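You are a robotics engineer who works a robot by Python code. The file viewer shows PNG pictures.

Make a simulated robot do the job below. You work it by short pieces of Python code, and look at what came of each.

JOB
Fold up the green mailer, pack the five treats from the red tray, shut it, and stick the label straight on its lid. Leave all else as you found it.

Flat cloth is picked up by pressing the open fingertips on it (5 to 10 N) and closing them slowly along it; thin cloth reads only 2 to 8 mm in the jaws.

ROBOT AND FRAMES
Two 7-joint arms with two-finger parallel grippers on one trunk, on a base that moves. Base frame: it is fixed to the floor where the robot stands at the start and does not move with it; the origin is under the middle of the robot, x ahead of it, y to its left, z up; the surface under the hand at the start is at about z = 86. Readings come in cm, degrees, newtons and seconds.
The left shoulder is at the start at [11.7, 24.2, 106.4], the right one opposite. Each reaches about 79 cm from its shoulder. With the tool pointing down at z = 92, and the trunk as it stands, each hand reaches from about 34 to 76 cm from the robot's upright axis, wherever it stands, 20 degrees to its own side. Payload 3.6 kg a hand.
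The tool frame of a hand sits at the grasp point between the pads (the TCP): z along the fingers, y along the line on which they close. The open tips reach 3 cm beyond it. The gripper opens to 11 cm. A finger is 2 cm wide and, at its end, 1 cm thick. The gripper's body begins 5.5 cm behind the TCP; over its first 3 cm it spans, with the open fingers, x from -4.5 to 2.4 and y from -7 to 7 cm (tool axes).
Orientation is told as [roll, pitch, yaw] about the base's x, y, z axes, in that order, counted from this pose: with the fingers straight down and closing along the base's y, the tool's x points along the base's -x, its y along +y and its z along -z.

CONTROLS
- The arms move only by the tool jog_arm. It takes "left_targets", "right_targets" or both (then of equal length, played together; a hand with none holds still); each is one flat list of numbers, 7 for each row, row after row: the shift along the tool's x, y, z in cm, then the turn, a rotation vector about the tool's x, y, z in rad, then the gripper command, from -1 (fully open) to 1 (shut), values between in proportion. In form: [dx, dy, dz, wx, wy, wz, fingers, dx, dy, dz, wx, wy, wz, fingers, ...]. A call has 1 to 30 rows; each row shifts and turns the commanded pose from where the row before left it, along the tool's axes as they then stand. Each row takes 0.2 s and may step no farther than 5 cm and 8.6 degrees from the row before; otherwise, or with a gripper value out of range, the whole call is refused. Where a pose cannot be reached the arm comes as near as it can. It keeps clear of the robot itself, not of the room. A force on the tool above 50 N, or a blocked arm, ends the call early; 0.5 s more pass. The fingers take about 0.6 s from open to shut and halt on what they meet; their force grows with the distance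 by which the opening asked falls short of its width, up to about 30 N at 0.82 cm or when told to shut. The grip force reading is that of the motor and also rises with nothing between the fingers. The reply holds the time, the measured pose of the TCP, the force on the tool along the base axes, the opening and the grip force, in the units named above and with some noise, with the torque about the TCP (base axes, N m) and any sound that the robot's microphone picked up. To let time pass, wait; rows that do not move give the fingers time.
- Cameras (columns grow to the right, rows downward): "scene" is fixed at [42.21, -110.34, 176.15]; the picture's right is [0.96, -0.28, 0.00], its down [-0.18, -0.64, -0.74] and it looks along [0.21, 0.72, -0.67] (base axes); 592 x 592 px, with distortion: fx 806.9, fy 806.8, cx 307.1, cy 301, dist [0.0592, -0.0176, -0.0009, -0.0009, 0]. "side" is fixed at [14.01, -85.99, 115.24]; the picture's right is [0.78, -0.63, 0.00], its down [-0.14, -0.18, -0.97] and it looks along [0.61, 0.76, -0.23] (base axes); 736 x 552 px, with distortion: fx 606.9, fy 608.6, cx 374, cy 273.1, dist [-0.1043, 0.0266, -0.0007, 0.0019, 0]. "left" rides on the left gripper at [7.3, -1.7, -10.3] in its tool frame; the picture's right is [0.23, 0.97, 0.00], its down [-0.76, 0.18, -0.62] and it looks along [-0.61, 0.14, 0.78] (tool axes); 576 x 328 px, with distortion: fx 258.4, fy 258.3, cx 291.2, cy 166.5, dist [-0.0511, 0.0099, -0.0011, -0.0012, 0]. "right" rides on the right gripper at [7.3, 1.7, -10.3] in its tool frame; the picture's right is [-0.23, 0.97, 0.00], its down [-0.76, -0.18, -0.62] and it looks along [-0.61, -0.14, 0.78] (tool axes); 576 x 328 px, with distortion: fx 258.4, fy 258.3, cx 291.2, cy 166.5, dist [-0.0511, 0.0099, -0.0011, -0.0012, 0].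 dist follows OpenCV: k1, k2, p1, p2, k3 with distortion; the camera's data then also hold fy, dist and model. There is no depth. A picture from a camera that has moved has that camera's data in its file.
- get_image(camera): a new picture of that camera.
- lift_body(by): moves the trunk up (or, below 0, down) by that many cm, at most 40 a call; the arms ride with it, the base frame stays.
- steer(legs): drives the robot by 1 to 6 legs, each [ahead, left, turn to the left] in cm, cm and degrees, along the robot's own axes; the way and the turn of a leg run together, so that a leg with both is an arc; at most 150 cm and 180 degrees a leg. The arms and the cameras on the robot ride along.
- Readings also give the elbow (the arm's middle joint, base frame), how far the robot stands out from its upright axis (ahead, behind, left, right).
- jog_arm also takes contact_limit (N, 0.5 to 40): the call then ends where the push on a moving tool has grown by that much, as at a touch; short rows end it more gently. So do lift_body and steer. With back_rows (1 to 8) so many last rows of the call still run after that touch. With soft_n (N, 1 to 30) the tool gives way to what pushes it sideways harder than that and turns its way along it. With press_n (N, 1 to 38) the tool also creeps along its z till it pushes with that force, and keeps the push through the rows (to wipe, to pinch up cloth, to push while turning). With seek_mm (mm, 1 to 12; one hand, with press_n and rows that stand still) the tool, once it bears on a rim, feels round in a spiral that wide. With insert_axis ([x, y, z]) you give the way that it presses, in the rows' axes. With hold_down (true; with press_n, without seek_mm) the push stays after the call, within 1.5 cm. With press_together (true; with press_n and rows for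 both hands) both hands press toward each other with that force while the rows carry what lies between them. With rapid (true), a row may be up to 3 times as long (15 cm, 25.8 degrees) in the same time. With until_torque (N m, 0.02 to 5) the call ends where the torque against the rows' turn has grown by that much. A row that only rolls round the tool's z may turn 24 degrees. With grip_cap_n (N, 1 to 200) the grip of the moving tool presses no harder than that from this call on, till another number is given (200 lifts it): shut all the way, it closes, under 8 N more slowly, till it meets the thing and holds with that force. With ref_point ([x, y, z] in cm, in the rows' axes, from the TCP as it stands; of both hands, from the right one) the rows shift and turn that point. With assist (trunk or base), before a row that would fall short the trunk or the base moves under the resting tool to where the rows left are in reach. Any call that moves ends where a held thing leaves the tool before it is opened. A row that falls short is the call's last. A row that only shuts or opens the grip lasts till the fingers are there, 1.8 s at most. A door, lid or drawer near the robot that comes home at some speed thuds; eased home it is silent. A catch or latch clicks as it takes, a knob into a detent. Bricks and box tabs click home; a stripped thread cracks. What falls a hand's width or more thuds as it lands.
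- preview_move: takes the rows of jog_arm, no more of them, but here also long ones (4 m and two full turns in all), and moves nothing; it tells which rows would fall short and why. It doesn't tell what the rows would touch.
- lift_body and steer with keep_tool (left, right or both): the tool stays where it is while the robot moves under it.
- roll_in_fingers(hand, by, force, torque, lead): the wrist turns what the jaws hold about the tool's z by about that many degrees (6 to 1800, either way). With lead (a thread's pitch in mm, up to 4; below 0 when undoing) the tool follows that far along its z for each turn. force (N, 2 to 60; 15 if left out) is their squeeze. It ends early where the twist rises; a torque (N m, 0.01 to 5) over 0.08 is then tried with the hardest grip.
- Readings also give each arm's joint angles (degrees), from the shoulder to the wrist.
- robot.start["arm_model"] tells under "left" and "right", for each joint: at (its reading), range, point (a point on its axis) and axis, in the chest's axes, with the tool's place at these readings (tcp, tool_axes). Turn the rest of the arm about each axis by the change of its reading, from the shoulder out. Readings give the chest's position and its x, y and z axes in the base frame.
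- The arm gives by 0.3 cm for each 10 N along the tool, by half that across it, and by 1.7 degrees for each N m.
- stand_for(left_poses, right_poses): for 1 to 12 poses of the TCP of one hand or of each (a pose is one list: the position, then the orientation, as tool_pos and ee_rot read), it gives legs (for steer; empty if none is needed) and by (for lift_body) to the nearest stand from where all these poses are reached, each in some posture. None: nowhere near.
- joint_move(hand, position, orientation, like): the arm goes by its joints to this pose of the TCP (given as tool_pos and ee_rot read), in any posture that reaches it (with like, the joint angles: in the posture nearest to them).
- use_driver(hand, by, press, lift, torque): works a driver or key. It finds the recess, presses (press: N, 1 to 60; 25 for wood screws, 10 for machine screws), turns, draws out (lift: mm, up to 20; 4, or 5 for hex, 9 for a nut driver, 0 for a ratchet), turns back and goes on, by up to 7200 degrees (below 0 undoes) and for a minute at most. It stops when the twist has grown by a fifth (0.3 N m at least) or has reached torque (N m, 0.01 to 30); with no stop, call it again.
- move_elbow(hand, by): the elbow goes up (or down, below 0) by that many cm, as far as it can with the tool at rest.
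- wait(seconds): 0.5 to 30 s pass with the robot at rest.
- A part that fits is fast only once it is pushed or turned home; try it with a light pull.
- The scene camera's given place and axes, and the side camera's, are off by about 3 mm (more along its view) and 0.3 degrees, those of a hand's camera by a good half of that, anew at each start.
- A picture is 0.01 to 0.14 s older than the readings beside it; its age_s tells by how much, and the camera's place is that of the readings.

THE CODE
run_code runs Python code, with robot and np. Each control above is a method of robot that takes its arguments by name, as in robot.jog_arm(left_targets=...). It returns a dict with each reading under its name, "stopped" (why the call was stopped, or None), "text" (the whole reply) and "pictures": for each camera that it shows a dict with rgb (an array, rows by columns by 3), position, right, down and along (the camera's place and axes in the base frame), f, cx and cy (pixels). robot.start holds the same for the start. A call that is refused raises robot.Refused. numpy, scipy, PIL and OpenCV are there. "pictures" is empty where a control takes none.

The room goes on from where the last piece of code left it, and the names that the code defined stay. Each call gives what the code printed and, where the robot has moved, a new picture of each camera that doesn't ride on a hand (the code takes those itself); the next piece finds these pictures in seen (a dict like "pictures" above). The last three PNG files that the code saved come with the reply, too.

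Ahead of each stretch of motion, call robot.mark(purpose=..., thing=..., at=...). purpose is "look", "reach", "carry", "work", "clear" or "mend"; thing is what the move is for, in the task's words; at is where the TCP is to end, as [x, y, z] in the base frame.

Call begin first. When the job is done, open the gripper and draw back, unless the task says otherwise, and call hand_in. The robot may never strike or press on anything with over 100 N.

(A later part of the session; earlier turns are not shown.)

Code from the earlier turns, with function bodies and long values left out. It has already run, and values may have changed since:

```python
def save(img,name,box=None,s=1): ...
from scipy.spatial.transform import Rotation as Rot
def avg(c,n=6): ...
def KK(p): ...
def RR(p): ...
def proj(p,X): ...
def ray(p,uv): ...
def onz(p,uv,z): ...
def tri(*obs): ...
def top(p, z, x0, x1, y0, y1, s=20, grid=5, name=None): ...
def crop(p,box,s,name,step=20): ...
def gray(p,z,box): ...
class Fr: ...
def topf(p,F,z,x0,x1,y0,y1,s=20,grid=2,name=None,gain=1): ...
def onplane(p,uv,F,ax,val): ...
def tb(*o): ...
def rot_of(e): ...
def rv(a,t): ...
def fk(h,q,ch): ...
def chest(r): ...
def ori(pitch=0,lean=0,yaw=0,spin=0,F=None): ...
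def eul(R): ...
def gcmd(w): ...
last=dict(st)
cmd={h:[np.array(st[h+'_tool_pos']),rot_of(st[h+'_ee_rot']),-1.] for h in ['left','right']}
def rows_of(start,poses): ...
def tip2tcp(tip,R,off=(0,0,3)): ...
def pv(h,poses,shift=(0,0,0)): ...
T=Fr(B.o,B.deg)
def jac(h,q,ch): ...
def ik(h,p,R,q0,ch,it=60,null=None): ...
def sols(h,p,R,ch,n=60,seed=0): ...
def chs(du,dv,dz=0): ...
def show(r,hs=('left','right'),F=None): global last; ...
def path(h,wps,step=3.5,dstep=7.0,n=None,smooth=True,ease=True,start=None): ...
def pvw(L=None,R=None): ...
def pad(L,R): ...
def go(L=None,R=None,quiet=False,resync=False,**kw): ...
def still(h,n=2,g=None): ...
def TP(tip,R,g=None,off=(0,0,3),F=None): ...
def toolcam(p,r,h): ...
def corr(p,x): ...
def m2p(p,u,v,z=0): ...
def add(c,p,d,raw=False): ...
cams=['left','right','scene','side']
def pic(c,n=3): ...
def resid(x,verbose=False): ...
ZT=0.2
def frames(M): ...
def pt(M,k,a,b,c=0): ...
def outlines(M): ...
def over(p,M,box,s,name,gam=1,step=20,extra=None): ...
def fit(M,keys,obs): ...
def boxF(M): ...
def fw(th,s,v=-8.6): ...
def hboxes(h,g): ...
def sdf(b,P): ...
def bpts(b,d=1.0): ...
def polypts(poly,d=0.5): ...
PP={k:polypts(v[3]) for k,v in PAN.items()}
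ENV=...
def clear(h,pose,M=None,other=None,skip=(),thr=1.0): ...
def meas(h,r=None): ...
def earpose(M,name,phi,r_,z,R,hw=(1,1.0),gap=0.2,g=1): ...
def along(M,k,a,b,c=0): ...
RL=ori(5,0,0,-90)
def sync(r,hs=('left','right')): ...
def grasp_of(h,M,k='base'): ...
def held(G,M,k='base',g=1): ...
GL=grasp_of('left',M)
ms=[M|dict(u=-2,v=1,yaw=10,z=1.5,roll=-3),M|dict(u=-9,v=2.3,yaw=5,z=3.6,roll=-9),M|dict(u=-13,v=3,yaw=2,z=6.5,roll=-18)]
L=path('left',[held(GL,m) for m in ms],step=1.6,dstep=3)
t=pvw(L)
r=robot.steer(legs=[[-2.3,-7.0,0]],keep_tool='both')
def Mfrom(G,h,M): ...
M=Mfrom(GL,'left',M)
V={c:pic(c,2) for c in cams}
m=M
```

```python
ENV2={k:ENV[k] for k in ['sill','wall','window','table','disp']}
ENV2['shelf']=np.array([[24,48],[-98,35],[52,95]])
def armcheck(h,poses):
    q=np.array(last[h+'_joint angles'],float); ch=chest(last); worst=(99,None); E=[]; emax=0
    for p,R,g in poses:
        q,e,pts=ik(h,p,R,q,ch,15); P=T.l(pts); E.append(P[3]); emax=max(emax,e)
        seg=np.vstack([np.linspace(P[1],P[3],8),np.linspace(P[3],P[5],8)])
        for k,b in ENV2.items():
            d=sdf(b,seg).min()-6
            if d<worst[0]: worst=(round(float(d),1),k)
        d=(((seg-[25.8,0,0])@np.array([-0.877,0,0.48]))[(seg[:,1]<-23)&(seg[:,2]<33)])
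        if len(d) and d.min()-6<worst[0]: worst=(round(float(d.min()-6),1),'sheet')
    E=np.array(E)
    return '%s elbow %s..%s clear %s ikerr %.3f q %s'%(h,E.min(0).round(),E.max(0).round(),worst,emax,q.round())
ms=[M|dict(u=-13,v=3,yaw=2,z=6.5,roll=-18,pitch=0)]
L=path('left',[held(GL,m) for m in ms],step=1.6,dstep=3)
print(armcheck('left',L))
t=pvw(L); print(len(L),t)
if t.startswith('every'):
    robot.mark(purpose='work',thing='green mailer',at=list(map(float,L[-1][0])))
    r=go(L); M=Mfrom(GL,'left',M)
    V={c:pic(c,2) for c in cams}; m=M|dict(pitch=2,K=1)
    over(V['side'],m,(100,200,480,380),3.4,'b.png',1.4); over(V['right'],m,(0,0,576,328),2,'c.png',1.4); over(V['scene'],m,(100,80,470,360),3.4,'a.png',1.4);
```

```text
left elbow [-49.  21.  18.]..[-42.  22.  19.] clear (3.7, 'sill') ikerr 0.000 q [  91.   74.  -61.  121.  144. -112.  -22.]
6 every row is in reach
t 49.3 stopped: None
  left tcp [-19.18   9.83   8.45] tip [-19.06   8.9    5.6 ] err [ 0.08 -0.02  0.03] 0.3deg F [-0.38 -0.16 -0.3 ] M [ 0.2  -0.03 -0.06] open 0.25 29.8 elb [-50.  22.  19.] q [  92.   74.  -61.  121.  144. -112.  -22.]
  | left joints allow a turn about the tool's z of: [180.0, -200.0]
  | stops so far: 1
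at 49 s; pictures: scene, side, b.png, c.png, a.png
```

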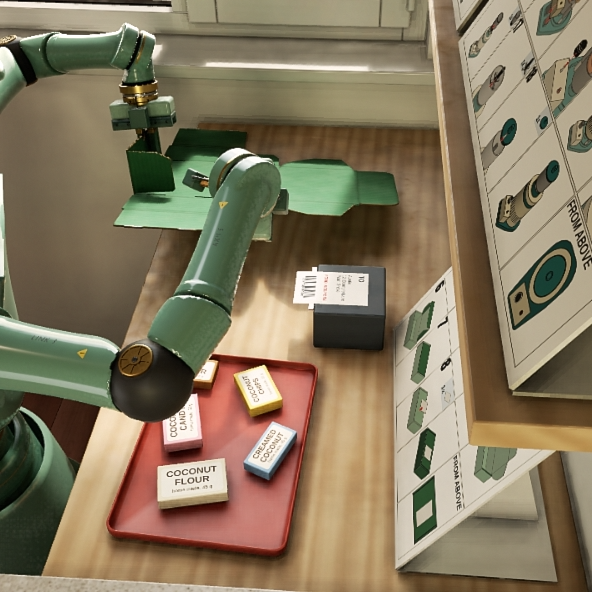

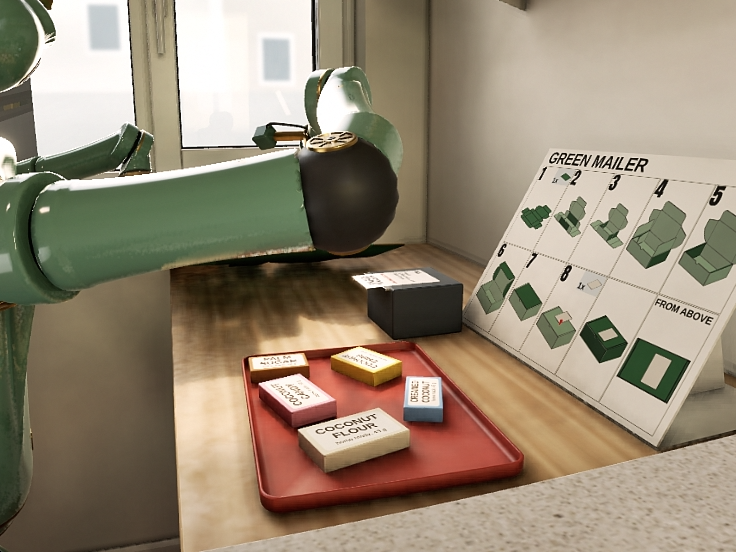

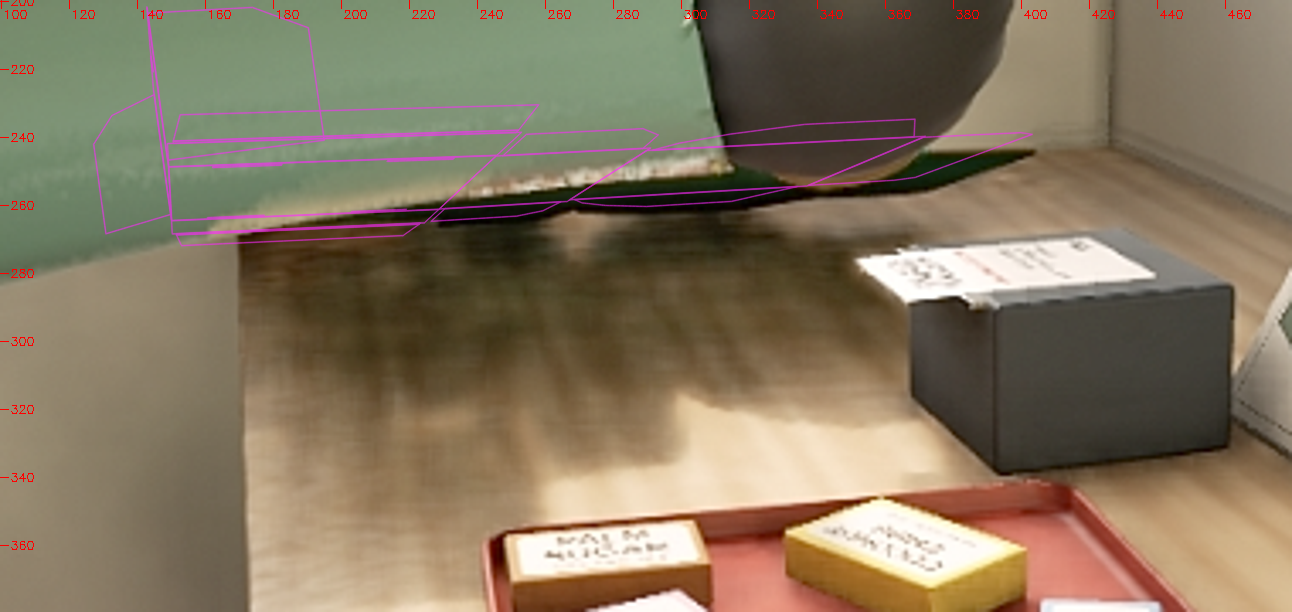

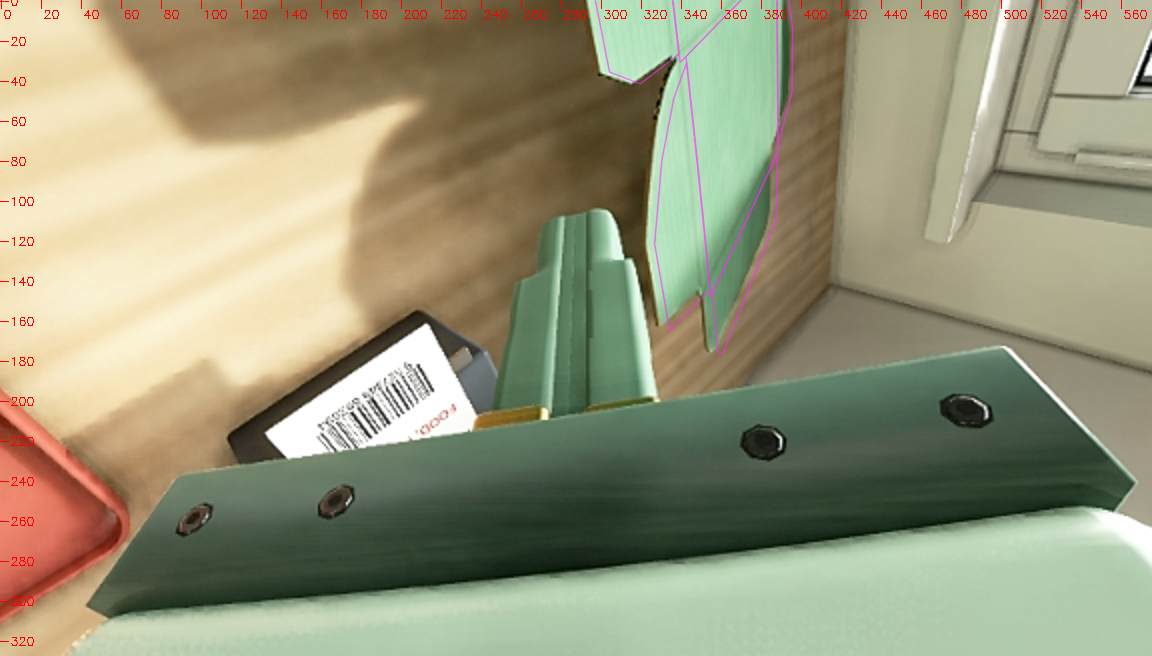

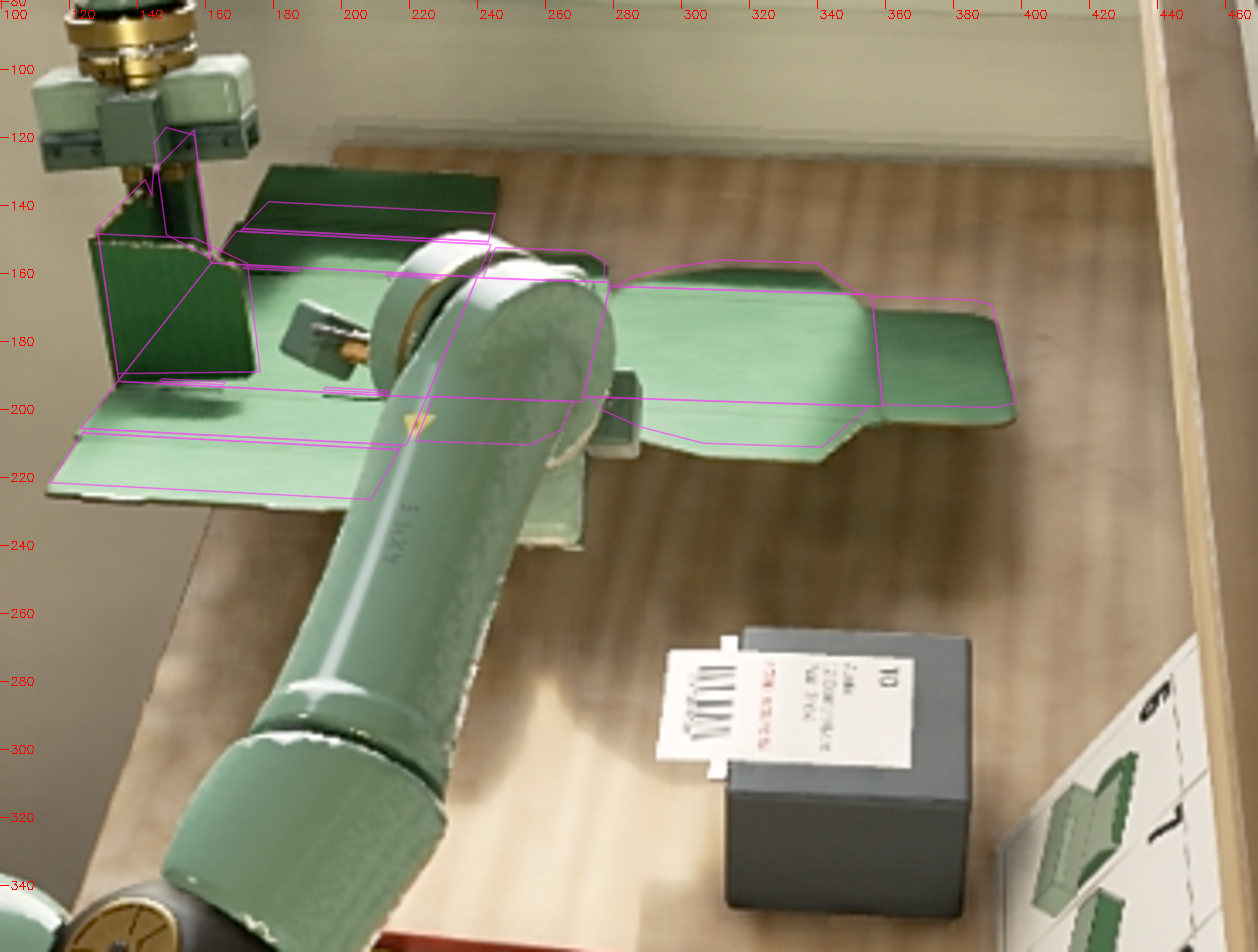

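```python
Mt=fit(M|dict(pitch=2,K=1),['z','pitch','roll','K','lid'],[(V['right'],'dR',7.1,12.2,(329,162)),(V['right'],'eKR',7.4,5.9,(299,36)),(V['scene'],'dR',7.1,12.2,(340,215)),(V['scene'],'tuck',5.8,-10.7,(395,204)),(V['scene'],'IR',7.45,-7.3,(113,225)),(V['scene'],'F',7.8,12.05,(127,149)),(V['scene'],'F',0,12.05,(134,193)),(V['side'],'tuck',6.9,-9.7,(404,244.5))])
print(T.l(pt(Mt,'lid',3.6,-11.15)),T.l(pt(Mt,'dR',5.1,3.6)),T.l(pt(Mt,'eKR',7.4,5.9)))
def lidpose(m,R,rr=3.6,vin=1.6,gap=0.25,g=1):
    """closed fingers on the outer side of the lid, tip vin inside the right dust crease"""
    o,Q=frames(m)['lid']; n=-Q[:,2]
    c=o+Q@np.array([rr,-11.15+vin,0])
    # smallest offset along n for which the fingers stay clear of the lid and the back wall
    bx=hboxes('right',g); P=np.vstack([PP[k]@frames(m)[k][1].T+frames(m)[k][0] for k in ['lid','K']])
    P=P[np.linalg.norm(P-c,axis=1)<12]
    for d in np.arange(4,0,-0.05):
        p=c+n*d-3*R[:,2]; Pl=(P-p)@R
        if min(sdf(bx[k],Pl).min() for k in ['tip-1','tip+1','fin-1','fin+1'])<gap: break
    return (p,R,g)
Bx=boxF(M); B=Bx
seq=[]
for k,(z,roll,K,lean,yaw) in enumerate([(Mt['z'],Mt['roll'],Mt['K'],68,0),(4.2,-12,17,68,0),(2.0,-6,33,68,0),(0,0,52,70,0),(0,0,70,72,-4),(0,0,90,72,-6),(0,0,110,68,-6),(0,0,125,62,-4),(0,0,138,58,0)]):
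    m=Mt|dict(z=z,roll=roll,K=K,pitch=Mt['pitch'] if k==0 else 0,lid=Mt['lid'] if k==0 else 0)
    ps=lidpose(m,ori(0,lean,yaw)); seq.append((m,ps))
    print(K,T.l(ps[0]+3*ps[1][:,2]),clear('right',ps,m,held(GL,m),thr=.8),clear('left',held(GL,m),m,skip=('/F','/base','/table'),thr=.5))
```

```text
{'z': 6.31, 'pitch': 1.56, 'roll': -17.11, 'K': 0.29, 'lid': -1.21} res [-1.   1.8  0.2 -0.9  0.7  0.1 -3.4  0.1  1.1 -0.1  0.6 -0.2  0.4  0.4 -0.7 -0.9]
[ 6.82 -7.1   9.25] [  7.01 -11.97  10.75] [  1.54 -15.18  11.89]
0.2916972967663301 [ 6.71 -6.01  7.35] {'tip+1/lid': 0.2, 'fin+1/lid': 0.8, 'fin-1/dR': 0.7, 'brk-1/dR': 0.7, 'tip+1/dR': 0.2, 'fin+1/dR': -0.8, 'brk+1/dR': -0.1, 'body/dR': 0.1} {}
17 [ 6.73 -5.45  7.94] {'tip+1/lid': 0.2, 'fin+1/lid': 0.6, 'fin-1/dR': 0.4, 'brk-1/dR': 0.6, 'tip+1/dR': 0.2, 'fin+1/dR': -0.8, 'brk+1/dR': -0.5, 'body/dR': -0.3, 'house/dR': 0.4} {}
33 [ 5.98 -5.49  7.68] {'tip+1/lid': 0.2, 'fin+1/lid': 0.3, 'fin-1/dR': -0.1, 'brk-1/dR': 0.0, 'tip+1/dR': 0.1, 'fin+1/dR': -0.8, 'brk+1/dR': -0.4, 'body/dR': -0.8, 'house/dR': -0.2} {}
52 [ 4.3  -6.06  7.69] {'tip+1/lid': 0.6, 'fin+1/lid': 0.2, 'fin-1/dR': 0.2, 'brk-1/dR': -0.2, 'tip+1/dR': 0.6, 'fin+1/dR': -0.4, 'brk+1/dR': -0.5, 'body/dR': -1.4, 'house/dR': 0.4} {}
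70 [ 1.16 -6.16 10.27] {'tip+1/lid': 0.5, 'fin+1/lid': 0.2, 'tip-1/dR': 0.7, 'fin-1/dR': 0.0, 'brk-1/dR': -0.4, 'tip+1/dR': 0.4, 'fin+1/dR': -0.4, 'brk+1/dR': -0.5, 'body/dR': -1.7} {}
90 [-3.29 -6.3  11.7 ] {'tip-1/lid': 0.2, 'fin-1/lid': 0.7, 'tip+1/lid': 0.2, 'fin+1/lid': 0.3, 'tip-1/dR': 0.2, 'fin-1/dR': -0.3, 'brk-1/dR': -0.5, 'tip+1/dR': 0.2, 'fin+1/dR': -0.2, 'brk+1/dR': -0.5, 'body/dR': -1.9} {}
110 [-7.26 -6.42 11.54] {'tip-1/lid': 0.2, 'tip+1/lid': 0.5, 'tip-1/dR': 0.2, 'fin-1/dR': 0.0, 'brk-1/dR': -0.1, 'tip+1/dR': 0.6, 'fin+1/dR': 0.6, 'brk+1/dR': 0.5, 'body/dR': -0.8} {}
125 [-10.03  -6.5   10.57] {'tip-1/lid': 0.2, 'tip+1/lid': 0.8, 'tip-1/dR': 0.5, 'fin-1/dR': 0.5, 'body/dR': 0.0} {'body/lid': 0.2, 'flange/lid': 0.5, 'wrist/lid': 0.2, 'flange/tuck': 0.3, 'wrist/tuck': -3.5}
138 [-12.33  -6.57   9.01] {'tip-1/lid': 0.2, 'tip+1/lid': 0.8, 'tip-1/dR': 0.6, 'fin-1/dR': 0.6} {'body/lid': -2.3, 'house/lid': -0.9, 'flange/lid': -1.7, 'cam/lid': -0.6, 'cam/dL': -0.1, 'flange/tuck': -2.4, 'cam/tuck': -0.8, 'wrist/tuck': -0.7}
at 49 s; pictures: none, as the robot has not moved
```

```python
def lidpose(m,R,rr=3.4,vin=0.5,gap=0.15,g=1):
    o,Q=frames(m)['lid']; n=-Q[:,2]
    c=o+Q@np.array([rr,-11.15+vin,0])
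    sup=abs(n@R[:,0])+abs(n@R[:,1])
    return (c+n*(0.25+sup)-3*R[:,2],R,g)
seq=[]
for k,(z,roll,K,lean,yaw) in enumerate([(Mt['z'],Mt['roll'],Mt['K'],73,3),(4.2,-12,17,74,3),(2.0,-6,34,76,3),(0,0,54,79,1),(0,0,72,80,-5),(0,0,90,79,-9),(0,0,108,73,-8),(0,0,123,66,-5),(0,0,136,60,-2)]):
    m=Mt|dict(z=z,roll=roll,K=K,pitch=Mt['pitch'] if k==0 else 0,lid=Mt['lid'] if k==0 else 0)
    ps=lidpose(m,ori(0,lean,yaw)); seq.append((m,ps))
    print(K,T.l(ps[0]+3*ps[1][:,2]),clear('right',ps,m,held(GL,m),thr=1.5,skip=('tip',)))
ps=seq[0][1]; Rr=ps[1]; up=frames(Mt)['lid'][1][:,2]
R=path('right',[(ps[0]-9.0*Rr[:,2]-0.3*up,ori(0,68,3),1),(ps[0]-5.0*Rr[:,2]-1.3*up,Rr,1),(ps[0]-1.2*up,Rr,1)],step=2.4)
for q in R: print(T.l(q[0]+3*q[1][:,2]),clear('right',q,Mt,thr=1.2))
print(armcheck('right',R+[s[1] for s in seq])); print(pvw(None,R+[s[1] for s in seq]))
```

```text
0.2916972967663301 [ 6.56 -7.01  7.86] {'fin-1/dR': 1.1, 'brk-1/dR': 1.3, 'fin+1/dR': -0.5, 'brk+1/dR': 0.6, 'body/dR': 0.9, 'flange/disp': 1.2, 'wrist/label': 1.4}
17 [ 6.46 -6.47  8.45] {'fin-1/dR': 0.9, 'brk-1/dR': 1.4, 'fin+1/dR': -0.7, 'brk+1/dR': 0.2, 'body/dR': 0.6}
34 [ 5.5  -6.55  8.25] {'fin-1/dR': 0.5, 'brk-1/dR': 1.3, 'fin+1/dR': -0.7, 'brk+1/dR': -0.1, 'body/dR': 0.3, 'house/dR': 1.3, 'flange/label': 1.3, 'wrist/disp': 0.9, 'wrist/label': 0.8}
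54 [ 3.21 -7.2   8.38] {'fin-1/dR': 0.2, 'brk-1/dR': 1.0, 'fin+1/dR': -0.5, 'brk+1/dR': -0.2, 'body/dR': -0.1, 'house/dR': 1.4, 'flange/label': 1.2, 'wrist/label': -0.0}
72 [ 0.15 -7.29 10.49] {'body/eKR': 0.4, 'fin-1/dR': -0.2, 'brk-1/dR': 0.9, 'fin+1/dR': -0.6, 'brk+1/dR': -0.2, 'body/dR': -0.2}
90 [-3.49 -7.4  11.5 ] {'body/eKR': 0.8, 'fin+1/lid': 1.5, 'fin-1/dR': -0.7, 'brk-1/dR': 0.6, 'fin+1/dR': -0.7, 'brk+1/dR': -0.5, 'body/dR': -0.5}
108 [-6.8  -7.5  11.42] {'fin-1/dR': -0.2, 'brk-1/dR': -0.2, 'fin+1/dR': 0.2, 'brk+1/dR': -0.0, 'body/dR': -0.5}
123 [-9.56 -7.59 10.56] {'fin-1/dR': 0.2, 'brk-1/dR': 0.7, 'fin+1/dR': 1.1, 'body/dR': 0.4}
136 [-11.78  -7.66   9.19] {'fin-1/dR': 0.6, 'body/dR': 1.4}
[  4.79 -21.52  15.92] {}
[  5.8  -20.33  14.19] {}
[  6.54 -18.95  12.66] {}
[  7.02 -17.47  11.3 ] {}
[  7.26 -15.96  10.1 ] {'body/label': 0.0}
[  7.19 -14.22   8.96] {'body/disp': 1.1, 'body/label': -0.1}
[  6.91 -12.14   8.08] {'fin+1/dR': 1.2, 'body/label': -0.1, 'house/disp': 0.6, 'house/label': 1.0, 'flange/label': 1.1}
[  6.73 -10.09   7.34] {'fin+1/dR': 0.9, 'body/label': 0.3, 'house/disp': 0.6, 'house/label': 0.9, 'flange/disp': 0.6, 'flange/label': 0.4, 'wrist/disp': 1.0, 'wrist/label': 0.9}
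[ 6.59 -8.37  6.89] {'fin+1/dR': 0.8, 'body/label': 0.9, 'house/disp': 0.5, 'house/label': 1.1, 'flange/disp': 0.5, 'flange/label': 0.2, 'wrist/disp': 0.6, 'wrist/label': 0.5}
[ 6.52 -7.36  6.72] {'fin+1/dR': 0.6, 'brk+1/dR': 0.9, 'body/dR': 0.9, 'house/disp': 0.7, 'flange/disp': 0.5, 'flange/label': 0.4, 'wrist/disp': 0.4, 'wrist/label': 0.3}
right elbow [ -5. -64.   7.]..[ -3. -53.  23.] clear (0.9, 'disp') ikerr 0.000 q [  90.   23.  -74.  121. -143.   61.  -74.]
every row is in reach
at 49 s; pictures: scene, side
```

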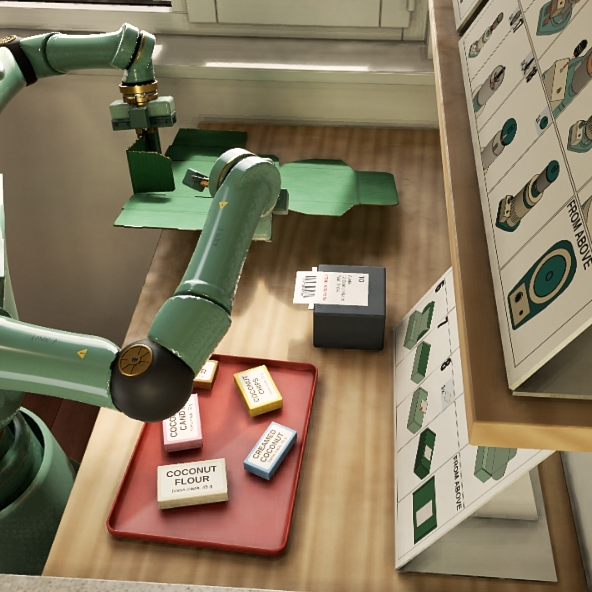

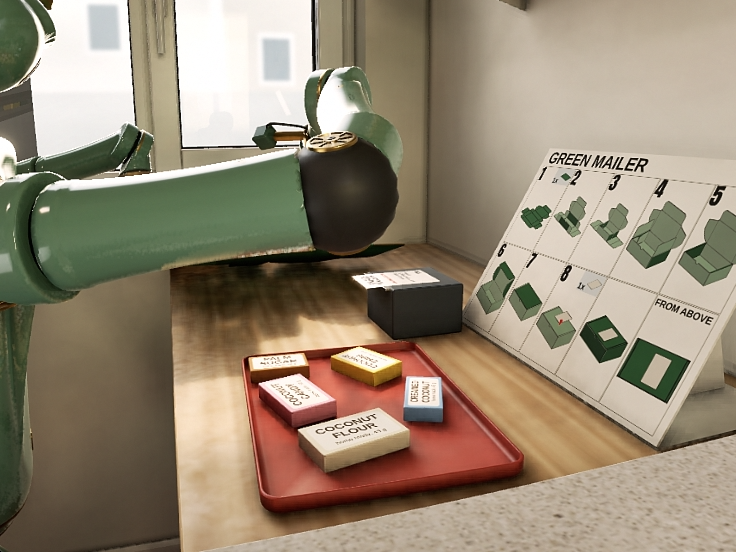

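```python
dM=dict(u=M['u']-3.2,z=M['z']+0.8,roll=M['roll']-2)
ML=M|dM; Mt2=Mt|dict(u=Mt['u']-3.2,z=Mt['z']+0.8,roll=Mt['roll']-2)
B=boxF(ML)
seq=[]
for k,(z,roll,K,lean,yaw) in enumerate([(Mt2['z'],Mt2['roll'],Mt2['K'],72,2),(4.8,-13.5,17,74,1),(2.3,-6.5,35,76,-1),(0,0,56,78,-6),(0,0,73,79,-13),(0,0,90,77,-16),(0,0,108,71,-14),(0,0,123,64,-9),(0,0,136,58,-4)]):
    m=Mt2|dict(z=z,roll=roll,K=K,pitch=Mt['pitch'] if k==0 else 0,lid=Mt['lid'] if k==0 else 0)
    ps=lidpose(m,ori(0,lean,yaw)); seq.append((m,ps))
    print(K,T.l(ps[0]+3*ps[1][:,2]),clear('right',ps,m,held(GL,m),thr=1.5,skip=('tip',)))
ps=seq[0][1]; Rr=ps[1]; up=frames(Mt2)['lid'][1][:,2]
R=path('right',[(ps[0]-9.5*Rr[:,2]-0.3*up,ori(0,66,2),1),(ps[0]-5.5*Rr[:,2]-1.3*up,Rr,1),(ps[0]-1.1*up,Rr,1)],step=2.4)
for q in R: print(T.l(q[0]+3*q[1][:,2]),clear('right',q,Mt2,thr=1.5))
L=path('left',[held(GL,ML)],n=5)
print(armcheck('right',R+[s[1] for s in seq])); print(armcheck('left',L+[held(GL,s[0]) for s in seq[1:]]))
L2,R2=pad(L,R)
print(pvw(L2+[held(GL,s[0]) for s in seq[1:]],R2+[s[1] for s in seq[1:]]))
```

```text
0.2916972967663301 [ 3.37 -6.94  9.04] {'fin-1/dR': 1.2, 'brk-1/dR': 1.4, 'fin+1/dR': -0.5, 'brk+1/dR': 0.8, 'body/dR': 1.0}
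17 [ 3.26 -6.36  9.31] {'fin-1/dR': 0.9, 'fin+1/dR': -0.6, 'brk+1/dR': 0.4, 'body/dR': 0.8}
35 [ 2.21 -6.48  8.81] {'fin-1/dR': 0.4, 'brk-1/dR': 1.4, 'fin+1/dR': -0.8, 'brk+1/dR': -0.0, 'body/dR': 0.6}
56 [-0.31 -7.21  8.67] {'body/eKR': 1.0, 'fin-1/dR': -0.3, 'brk-1/dR': 0.9, 'fin+1/dR': -0.8, 'brk+1/dR': -0.3, 'body/dR': 0.2, 'house/dR': 1.4}
73 [-3.29 -7.3  10.59] {'body/eKR': 0.4, 'fin+1/lid': 1.5, 'fin-1/dR': -0.8, 'brk-1/dR': 0.8, 'fin+1/dR': -0.8, 'brk+1/dR': -0.2, 'body/dR': 0.1}
90 [-6.68 -7.4  11.5 ] {'body/eKR': 1.2, 'fin+1/lid': 1.3, 'fin-1/dR': -0.8, 'brk-1/dR': 0.4, 'fin+1/dR': -0.8, 'brk+1/dR': -0.4, 'body/dR': -0.7}
108 [-9.98 -7.5  11.42] {'fin+1/lid': 1.3, 'fin-1/dR': -0.6, 'brk-1/dR': -0.5, 'fin+1/dR': -0.1, 'brk+1/dR': -0.4, 'body/dR': -1.0}
123 [-12.74  -7.59  10.56] {'fin-1/dR': 0.1, 'brk-1/dR': 0.4, 'fin+1/dR': 1.0, 'brk+1/dR': 1.4, 'body/dR': 0.1}
136 [-14.98  -7.66   9.19] {'fin-1/dR': 0.6, 'body/dR': 1.3}
[  4.13 -21.29  15.92] {}
[  4.13 -19.75  14.22] {}
[  4.07 -18.07  12.74] {}
[  3.97 -16.3   11.48] {}
[  3.83 -14.38  10.28] {}
[  3.65 -12.29   9.39] {'fin+1/dR': 1.5}
[  3.5  -10.15   8.62] {'fin+1/dR': 0.9}
[ 3.39 -8.35  8.17] {'tip+1/dR': 1.4, 'fin+1/dR': 0.8}
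[ 3.33 -7.3   8.  ] {'tip+1/lid': 1.3, 'tip+1/dR': 1.3, 'fin+1/dR': 0.6, 'brk+1/dR': 1.0, 'body/dR': 1.0}
right elbow [ -8. -64.   1.]..[ -2. -52.  23.] clear (-5.2, 'table') ikerr 0.217 q [ 100.   20.  -84.  125. -148.   61.  -58.]
left elbow [-53.  22.  18.]..[-50.  22.  20.] clear (3.4, 'sill') ikerr 0.000 q [  88.   74.  -66.  136.  126. -116.   -9.]
every row is in reach
at 49 s; pictures: scene, side
```

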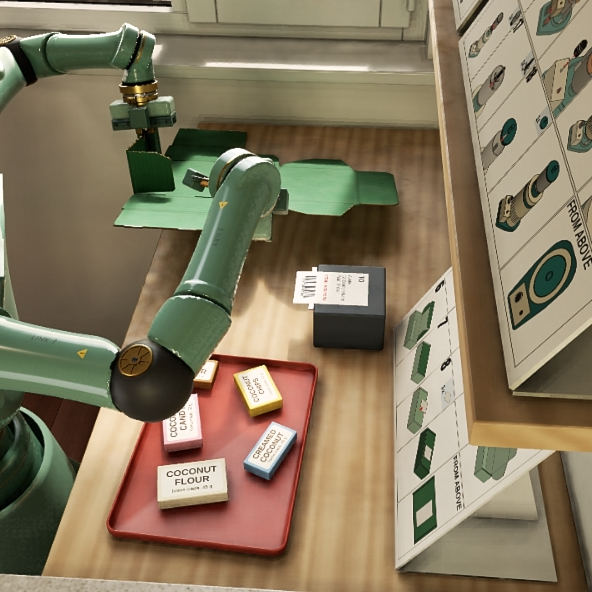

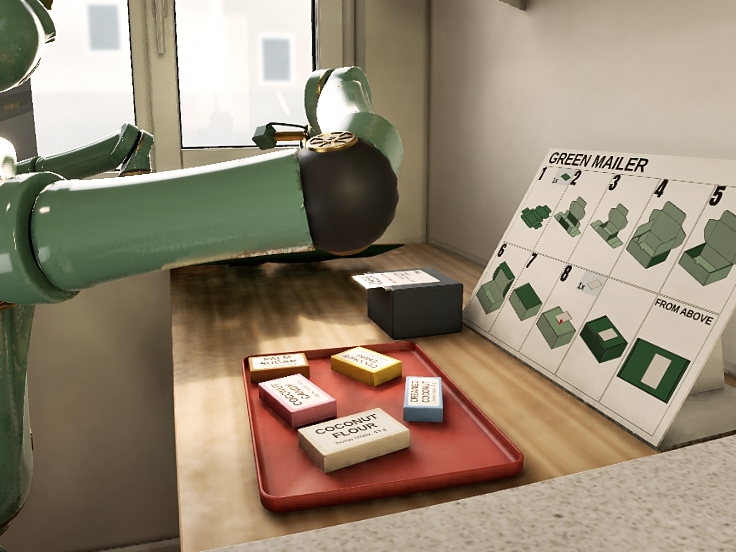

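```python
def trace(h,poses,every=2,q0=None):
    q=np.array(last[h+'_joint angles'] if q0 is None else q0,float); ch=chest(last)
    for i,(p,R,g) in enumerate(poses):
        q,e,pts=ik(h,p,R,q,ch,25)
        if i%every==0 or i==len(poses)-1: print(i,T.l(pts[3]).round(),q.round(),round(e,3))
seq=[]
for k,(z,roll,K,lean,yaw) in enumerate([(Mt2['z'],Mt2['roll'],Mt2['K'],70,3),(4.8,-13.5,17,72,4),(2.3,-6.5,35,73,6),(0,0,56,74,9),(0,0,73,73,14),(0,0,90,70,16),(0,0,108,65,14),(0,0,123,60,9),(0,0,136,55,5)]):
    m=Mt2|dict(z=z,roll=roll,K=K,pitch=Mt['pitch'] if k==0 else 0,lid=Mt['lid'] if k==0 else 0)
    ps=lidpose(m,ori(0,lean,yaw)); seq.append((m,ps))
    print(K,T.l(ps[0]+3*ps[1][:,2]),clear('right',ps,m,held(GL,m),thr=1.8,skip=('tip',)))
ps=seq[0][1]; Rr=ps[1]; up=frames(Mt2)['lid'][1][:,2]
R=path('right',[(ps[0]-9.5*Rr[:,2]-0.3*up,ori(0,64,3),1),(ps[0]-5.5*Rr[:,2]-1.3*up,Rr,1),(ps[0]-1.1*up,Rr,1)],step=2.4)
R3=path('right',[s[1] for s in seq],step=1.3,start=list(R[-1]))
trace('right',R+R3)
```

```text
0.2916972967663301 [ 3.37 -6.94  9.03] {'fin-1/dR': 1.0, 'brk-1/dR': 1.2, 'fin+1/dR': -0.6, 'brk+1/dR': 0.6, 'body/dR': 0.8, 'house/dR': 1.8}
17 [ 3.26 -6.36  9.32] {'fin+1/lid': 1.8, 'fin-1/dR': 0.8, 'brk-1/dR': 1.4, 'fin+1/dR': -0.7, 'brk+1/dR': 0.1, 'body/dR': 0.6, 'house/dR': 1.4}
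35 [ 2.21 -6.48  8.82] {'fin+1/lid': 1.6, 'fin-1/dR': 0.5, 'brk-1/dR': 1.1, 'fin+1/dR': -0.7, 'brk+1/dR': -0.4, 'body/dR': 0.0, 'house/dR': 0.9}
56 [-0.28 -7.2   8.65] {'fin+1/lid': 1.5, 'fin-1/dR': 0.5, 'brk-1/dR': 0.6, 'fin+1/dR': -0.3, 'brk+1/dR': -0.4, 'body/dR': -0.9, 'house/dR': 1.5}
73 [-3.2  -7.29 10.56] {'fin+1/lid': 1.6, 'fin-1/dR': 0.9, 'brk-1/dR': 1.2, 'fin+1/dR': 0.3, 'brk+1/dR': 0.6, 'body/dR': -1.2}
90 [-6.65 -7.4  11.5 ] {'fin+1/lid': 1.6, 'fin-1/dR': 0.9, 'fin+1/dR': 0.7, 'brk+1/dR': 1.7, 'body/dR': 0.5}
108 [-10.16  -7.51  11.37] {'fin-1/dR': 0.9, 'fin+1/dR': 1.2}
123 [-12.86  -7.59  10.49] {'fin-1/dR': 0.9, 'fin+1/dR': 1.5}
136 [-15.04  -7.66   9.13] {'fin-1/dR': 0.9}
0 [ -3. -64.  23.] [ 111.   44.  -77.  102.  -93.   69. -121.] 0.0
2 [ -3. -64.  18.] [  99.   42.  -73.  102.  -89.   54. -125.] 0.0
4 [ -3. -62.  14.] [  90.   38.  -71.   99.  -86.   44. -129.] 0.0
6 [ -3. -58.  12.] [  87.   32.  -71.   94.  -88.   39. -129.] 0.0
8 [ -3. -56.  12.] [  88.   27.  -73.   90.  -89.   37. -128.] 0.0
10 [ -3. -55.  12.] [  87.   25.  -71.   88.  -86.   38. -132.] 0.0
12 [ -3. -55.  11.] [  84.   26.  -70.   92.  -84.   38. -136.] 0.0
14 [ -3. -56.  11.] [  84.   27.  -69.   95.  -83.   40. -137.] 0.0
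16 [ -3. -55.  12.] [  87.   26.  -70.   97.  -83.   42. -136.] 0.0
18 [ -3. -55.  13.] [  90.   27.  -72.  101.  -86.   42. -130.] 0.0
20 [ -2. -55.  15.] [  93.   27.  -76.  106.  -92.   41. -118.] 0.0
22 [ -2. -55.  17.] [  98.   27.  -79.  111. -103.   41. -103.] 0.0
24 [ -2. -54.  18.] [ 101.   25.  -83.  116. -117.   44.  -85.] 0.0
26 [ -2. -53.  19.] [ 103.   22.  -84.  119. -127.   50.  -74.] 0.0
27 [ -2. -52.  19.] [ 103.   22.  -85.  120. -129.   52.  -72.] 0.0
at 49 s; pictures: none, as the robot has not moved
```

```python
robot.mark(purpose='reach',thing='green mailer lid',at=list(map(float,last['right_tool_pos'])))
r=robot.move_elbow(hand='right',by=13); show(r,['right']); sync(r,['right'])
seq=[]
for k,(z,roll,K,lean,yaw,vin) in enumerate([(Mt2['z'],Mt2['roll'],Mt2['K'],72,1,.4),(4.8,-13.5,17,75,0,.3),(2.3,-6.5,35,79,0,.1),(0,0,56,82,3,0),(0,0,73,82,10,0),(0,0,90,75,17,0.1),(0,0,108,66,14,.4),(0,0,123,60,9,.5),(0,0,136,55,5,.5)]):
    m=Mt2|dict(z=z,roll=roll,K=K,pitch=Mt['pitch'] if k==0 else 0,lid=Mt['lid'] if k==0 else 0)
    ps=lidpose(m,ori(0,lean,yaw),vin=vin); seq.append((m,ps))
    print(K,T.l(ps[0]+3*ps[1][:,2]),clear('right',ps,m,held(GL,m),thr=2,skip=('tip','fin','brk')))
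ps=seq[0][1]; Rr=ps[1]; up=frames(Mt2)['lid'][1][:,2]
R=path('right',[(ps[0]-9.5*Rr[:,2]-0.3*up,ori(0,65,1),1),(ps[0]-5.5*Rr[:,2]-1.3*up,Rr,1),(ps[0]-1.1*up,Rr,1)],step=2.4)
R3=path('right',[s[1] for s in seq],step=1.3,start=list(R[-1]))
trace('right',R+R3)
```

```text
t 51.0 stopped: None
  right tcp [ 19.32 -27.72  18.98] tip [ 19.41 -25.61  16.85] err [-0.05  0.02 -0.01] 0.3deg F [ 0.54 -0.03 -0.1 ] M [0.01 0.   0.  ] open 0.0 22.8 elb [ -8. -64.  37.] q [ 149.   38. -126.  102.  -48.   44. -133.]
  | stops so far: 1
0.2916972967663301 [ 3.37 -7.03  9.07] {'body/dR': 1.2, 'cam/IR': 1.5}
17 [ 3.27 -6.56  9.35] {'body/dR': 1.0}
35 [ 2.23 -6.87  8.86] {'body/dR': 1.0, 'wrist/label': 1.3}
56 [-0.27 -7.7   8.65] {'body/dR': 0.4}
73 [-3.2  -7.79 10.57] {'body/dR': 0.3}
90 [-6.66 -7.8  11.5 ] {'body/dR': 0.8}
108 [-10.15  -7.61  11.37] {'body/dR': 2.0}
123 [-12.86  -7.59  10.49] {}
136 [-15.04  -7.66   9.13] {}
0 [ -7. -64.  35.] [ 146.   39. -124.  103.  -47.   40. -134.] 0.0
2 [ -5. -64.  30.] [ 132.   41. -117.  104.  -43.   26. -139.] 0.0
4 [ -3. -62.  24.] [ 116.   40. -107.  102.  -40.   18. -147.] 0.0
6 [ -2. -59.  21.] [ 109.   34. -103.   96.  -39.   14. -149.] 0.0
8 [ -2. -56.  21.] [ 108.   28. -103.   92.  -38.   13. -149.] 0.0
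10 [ -2. -56.  20.] [ 106.   28. -100.   92.  -38.   10. -149.] 0.0
12 [ -2. -57.  16.] [  98.   31.  -93.   97.  -39.    8. -154.] 0.0
14 [ -2. -58.  14.] [  94.   32.  -89.  100.  -40.   12. -157.] 0.0
16 [ -2. -58.  15.] [  96.   31.  -88.  100.  -41.   18. -158.] 0.0
18 [ -2. -57.  19.] [ 104.   30.  -93.  101.  -41.   22. -155.] 0.0
20 [ -2. -56.  24.] [ 114.   28. -102.  106.  -42.   16. -144.] 0.0
22 [ -3. -54.  30.] [ 128.   24. -114.  111.  -40.    7. -131.] 0.0
24 [ -6. -51.  36.] [ 140.   16. -124.  116.  -33.   -4. -120.] 0.0
26 [-10. -48.  40.] [ 149.    8. -129.  119.  -25.  -10. -115.] 0.0
27 [-10. -47.  41.] [ 150.    6. -130.  120.  -23.  -12. -114.] 0.0
at 51 s; pictures: scene, side
```

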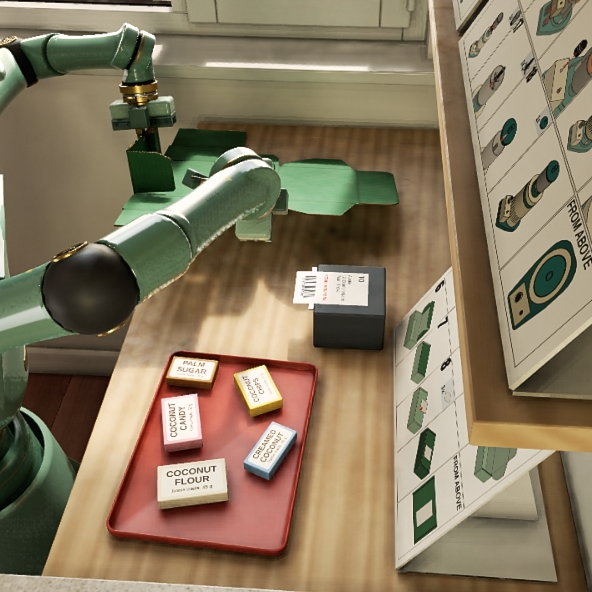

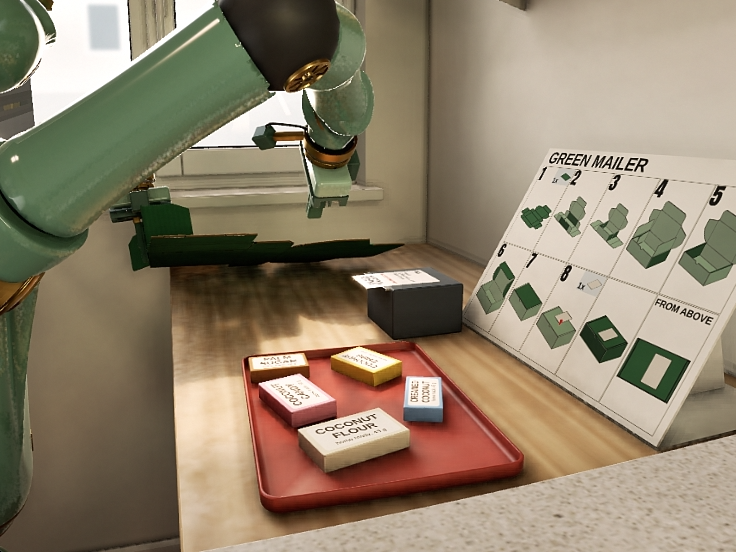

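```python
L=path('left',[held(GL,ML)],n=4)
t=pvw(L,R); print(t)
if t.startswith('every'):
    robot.mark(purpose='reach',thing='green mailer lid',at=list(map(float,R[-1][0])))
    r=go(L,R)
    V={c:pic(c,2) for c in cams}; m=Mt2
    over(V['side'],m,(100,160,480,360),3.4,'b.png',1.4); over(V['right'],m,(0,0,576,328),2,'c.png',1.4); over(V['scene'],m,(80,80,450,360),3.4,'a.png',1.4);
```

```text
every row is in reach
t 53.2 stopped: None
  left tcp [-8.07  4.1   9.13] tip [-7.81  3.09  6.32] err [0.12 0.   0.02] 0.3deg F [ 0.57 -0.13 -0.4 ] M [ 0.17 -0.01 -0.07] open 0.25 30.2 elb [-53.  22.  20.] q [  90.   80.  -58.  125.  148. -111.  -25.]
  right tcp [ 19.14 -13.66   8.98] tip [ 19.08 -10.81   8.04] err [-0.05  0.14  0.12] 0.3deg F [-0.19 -0.7   0.3 ] M [-0.02  0.03 -0.01] open 0.0 23.2 elb [ -2. -56.  20.] q [ 108.   28. -102.   92.  -42.   13. -146.]
  | left joints allow a turn about the tool's z of: [180.0, -200.0]
  | right joints allow a turn about the tool's z of: [360.0, -40.0]
  | stops so far: 1
at 53 s; pictures: scene, side, b.png, c.png, a.png
```

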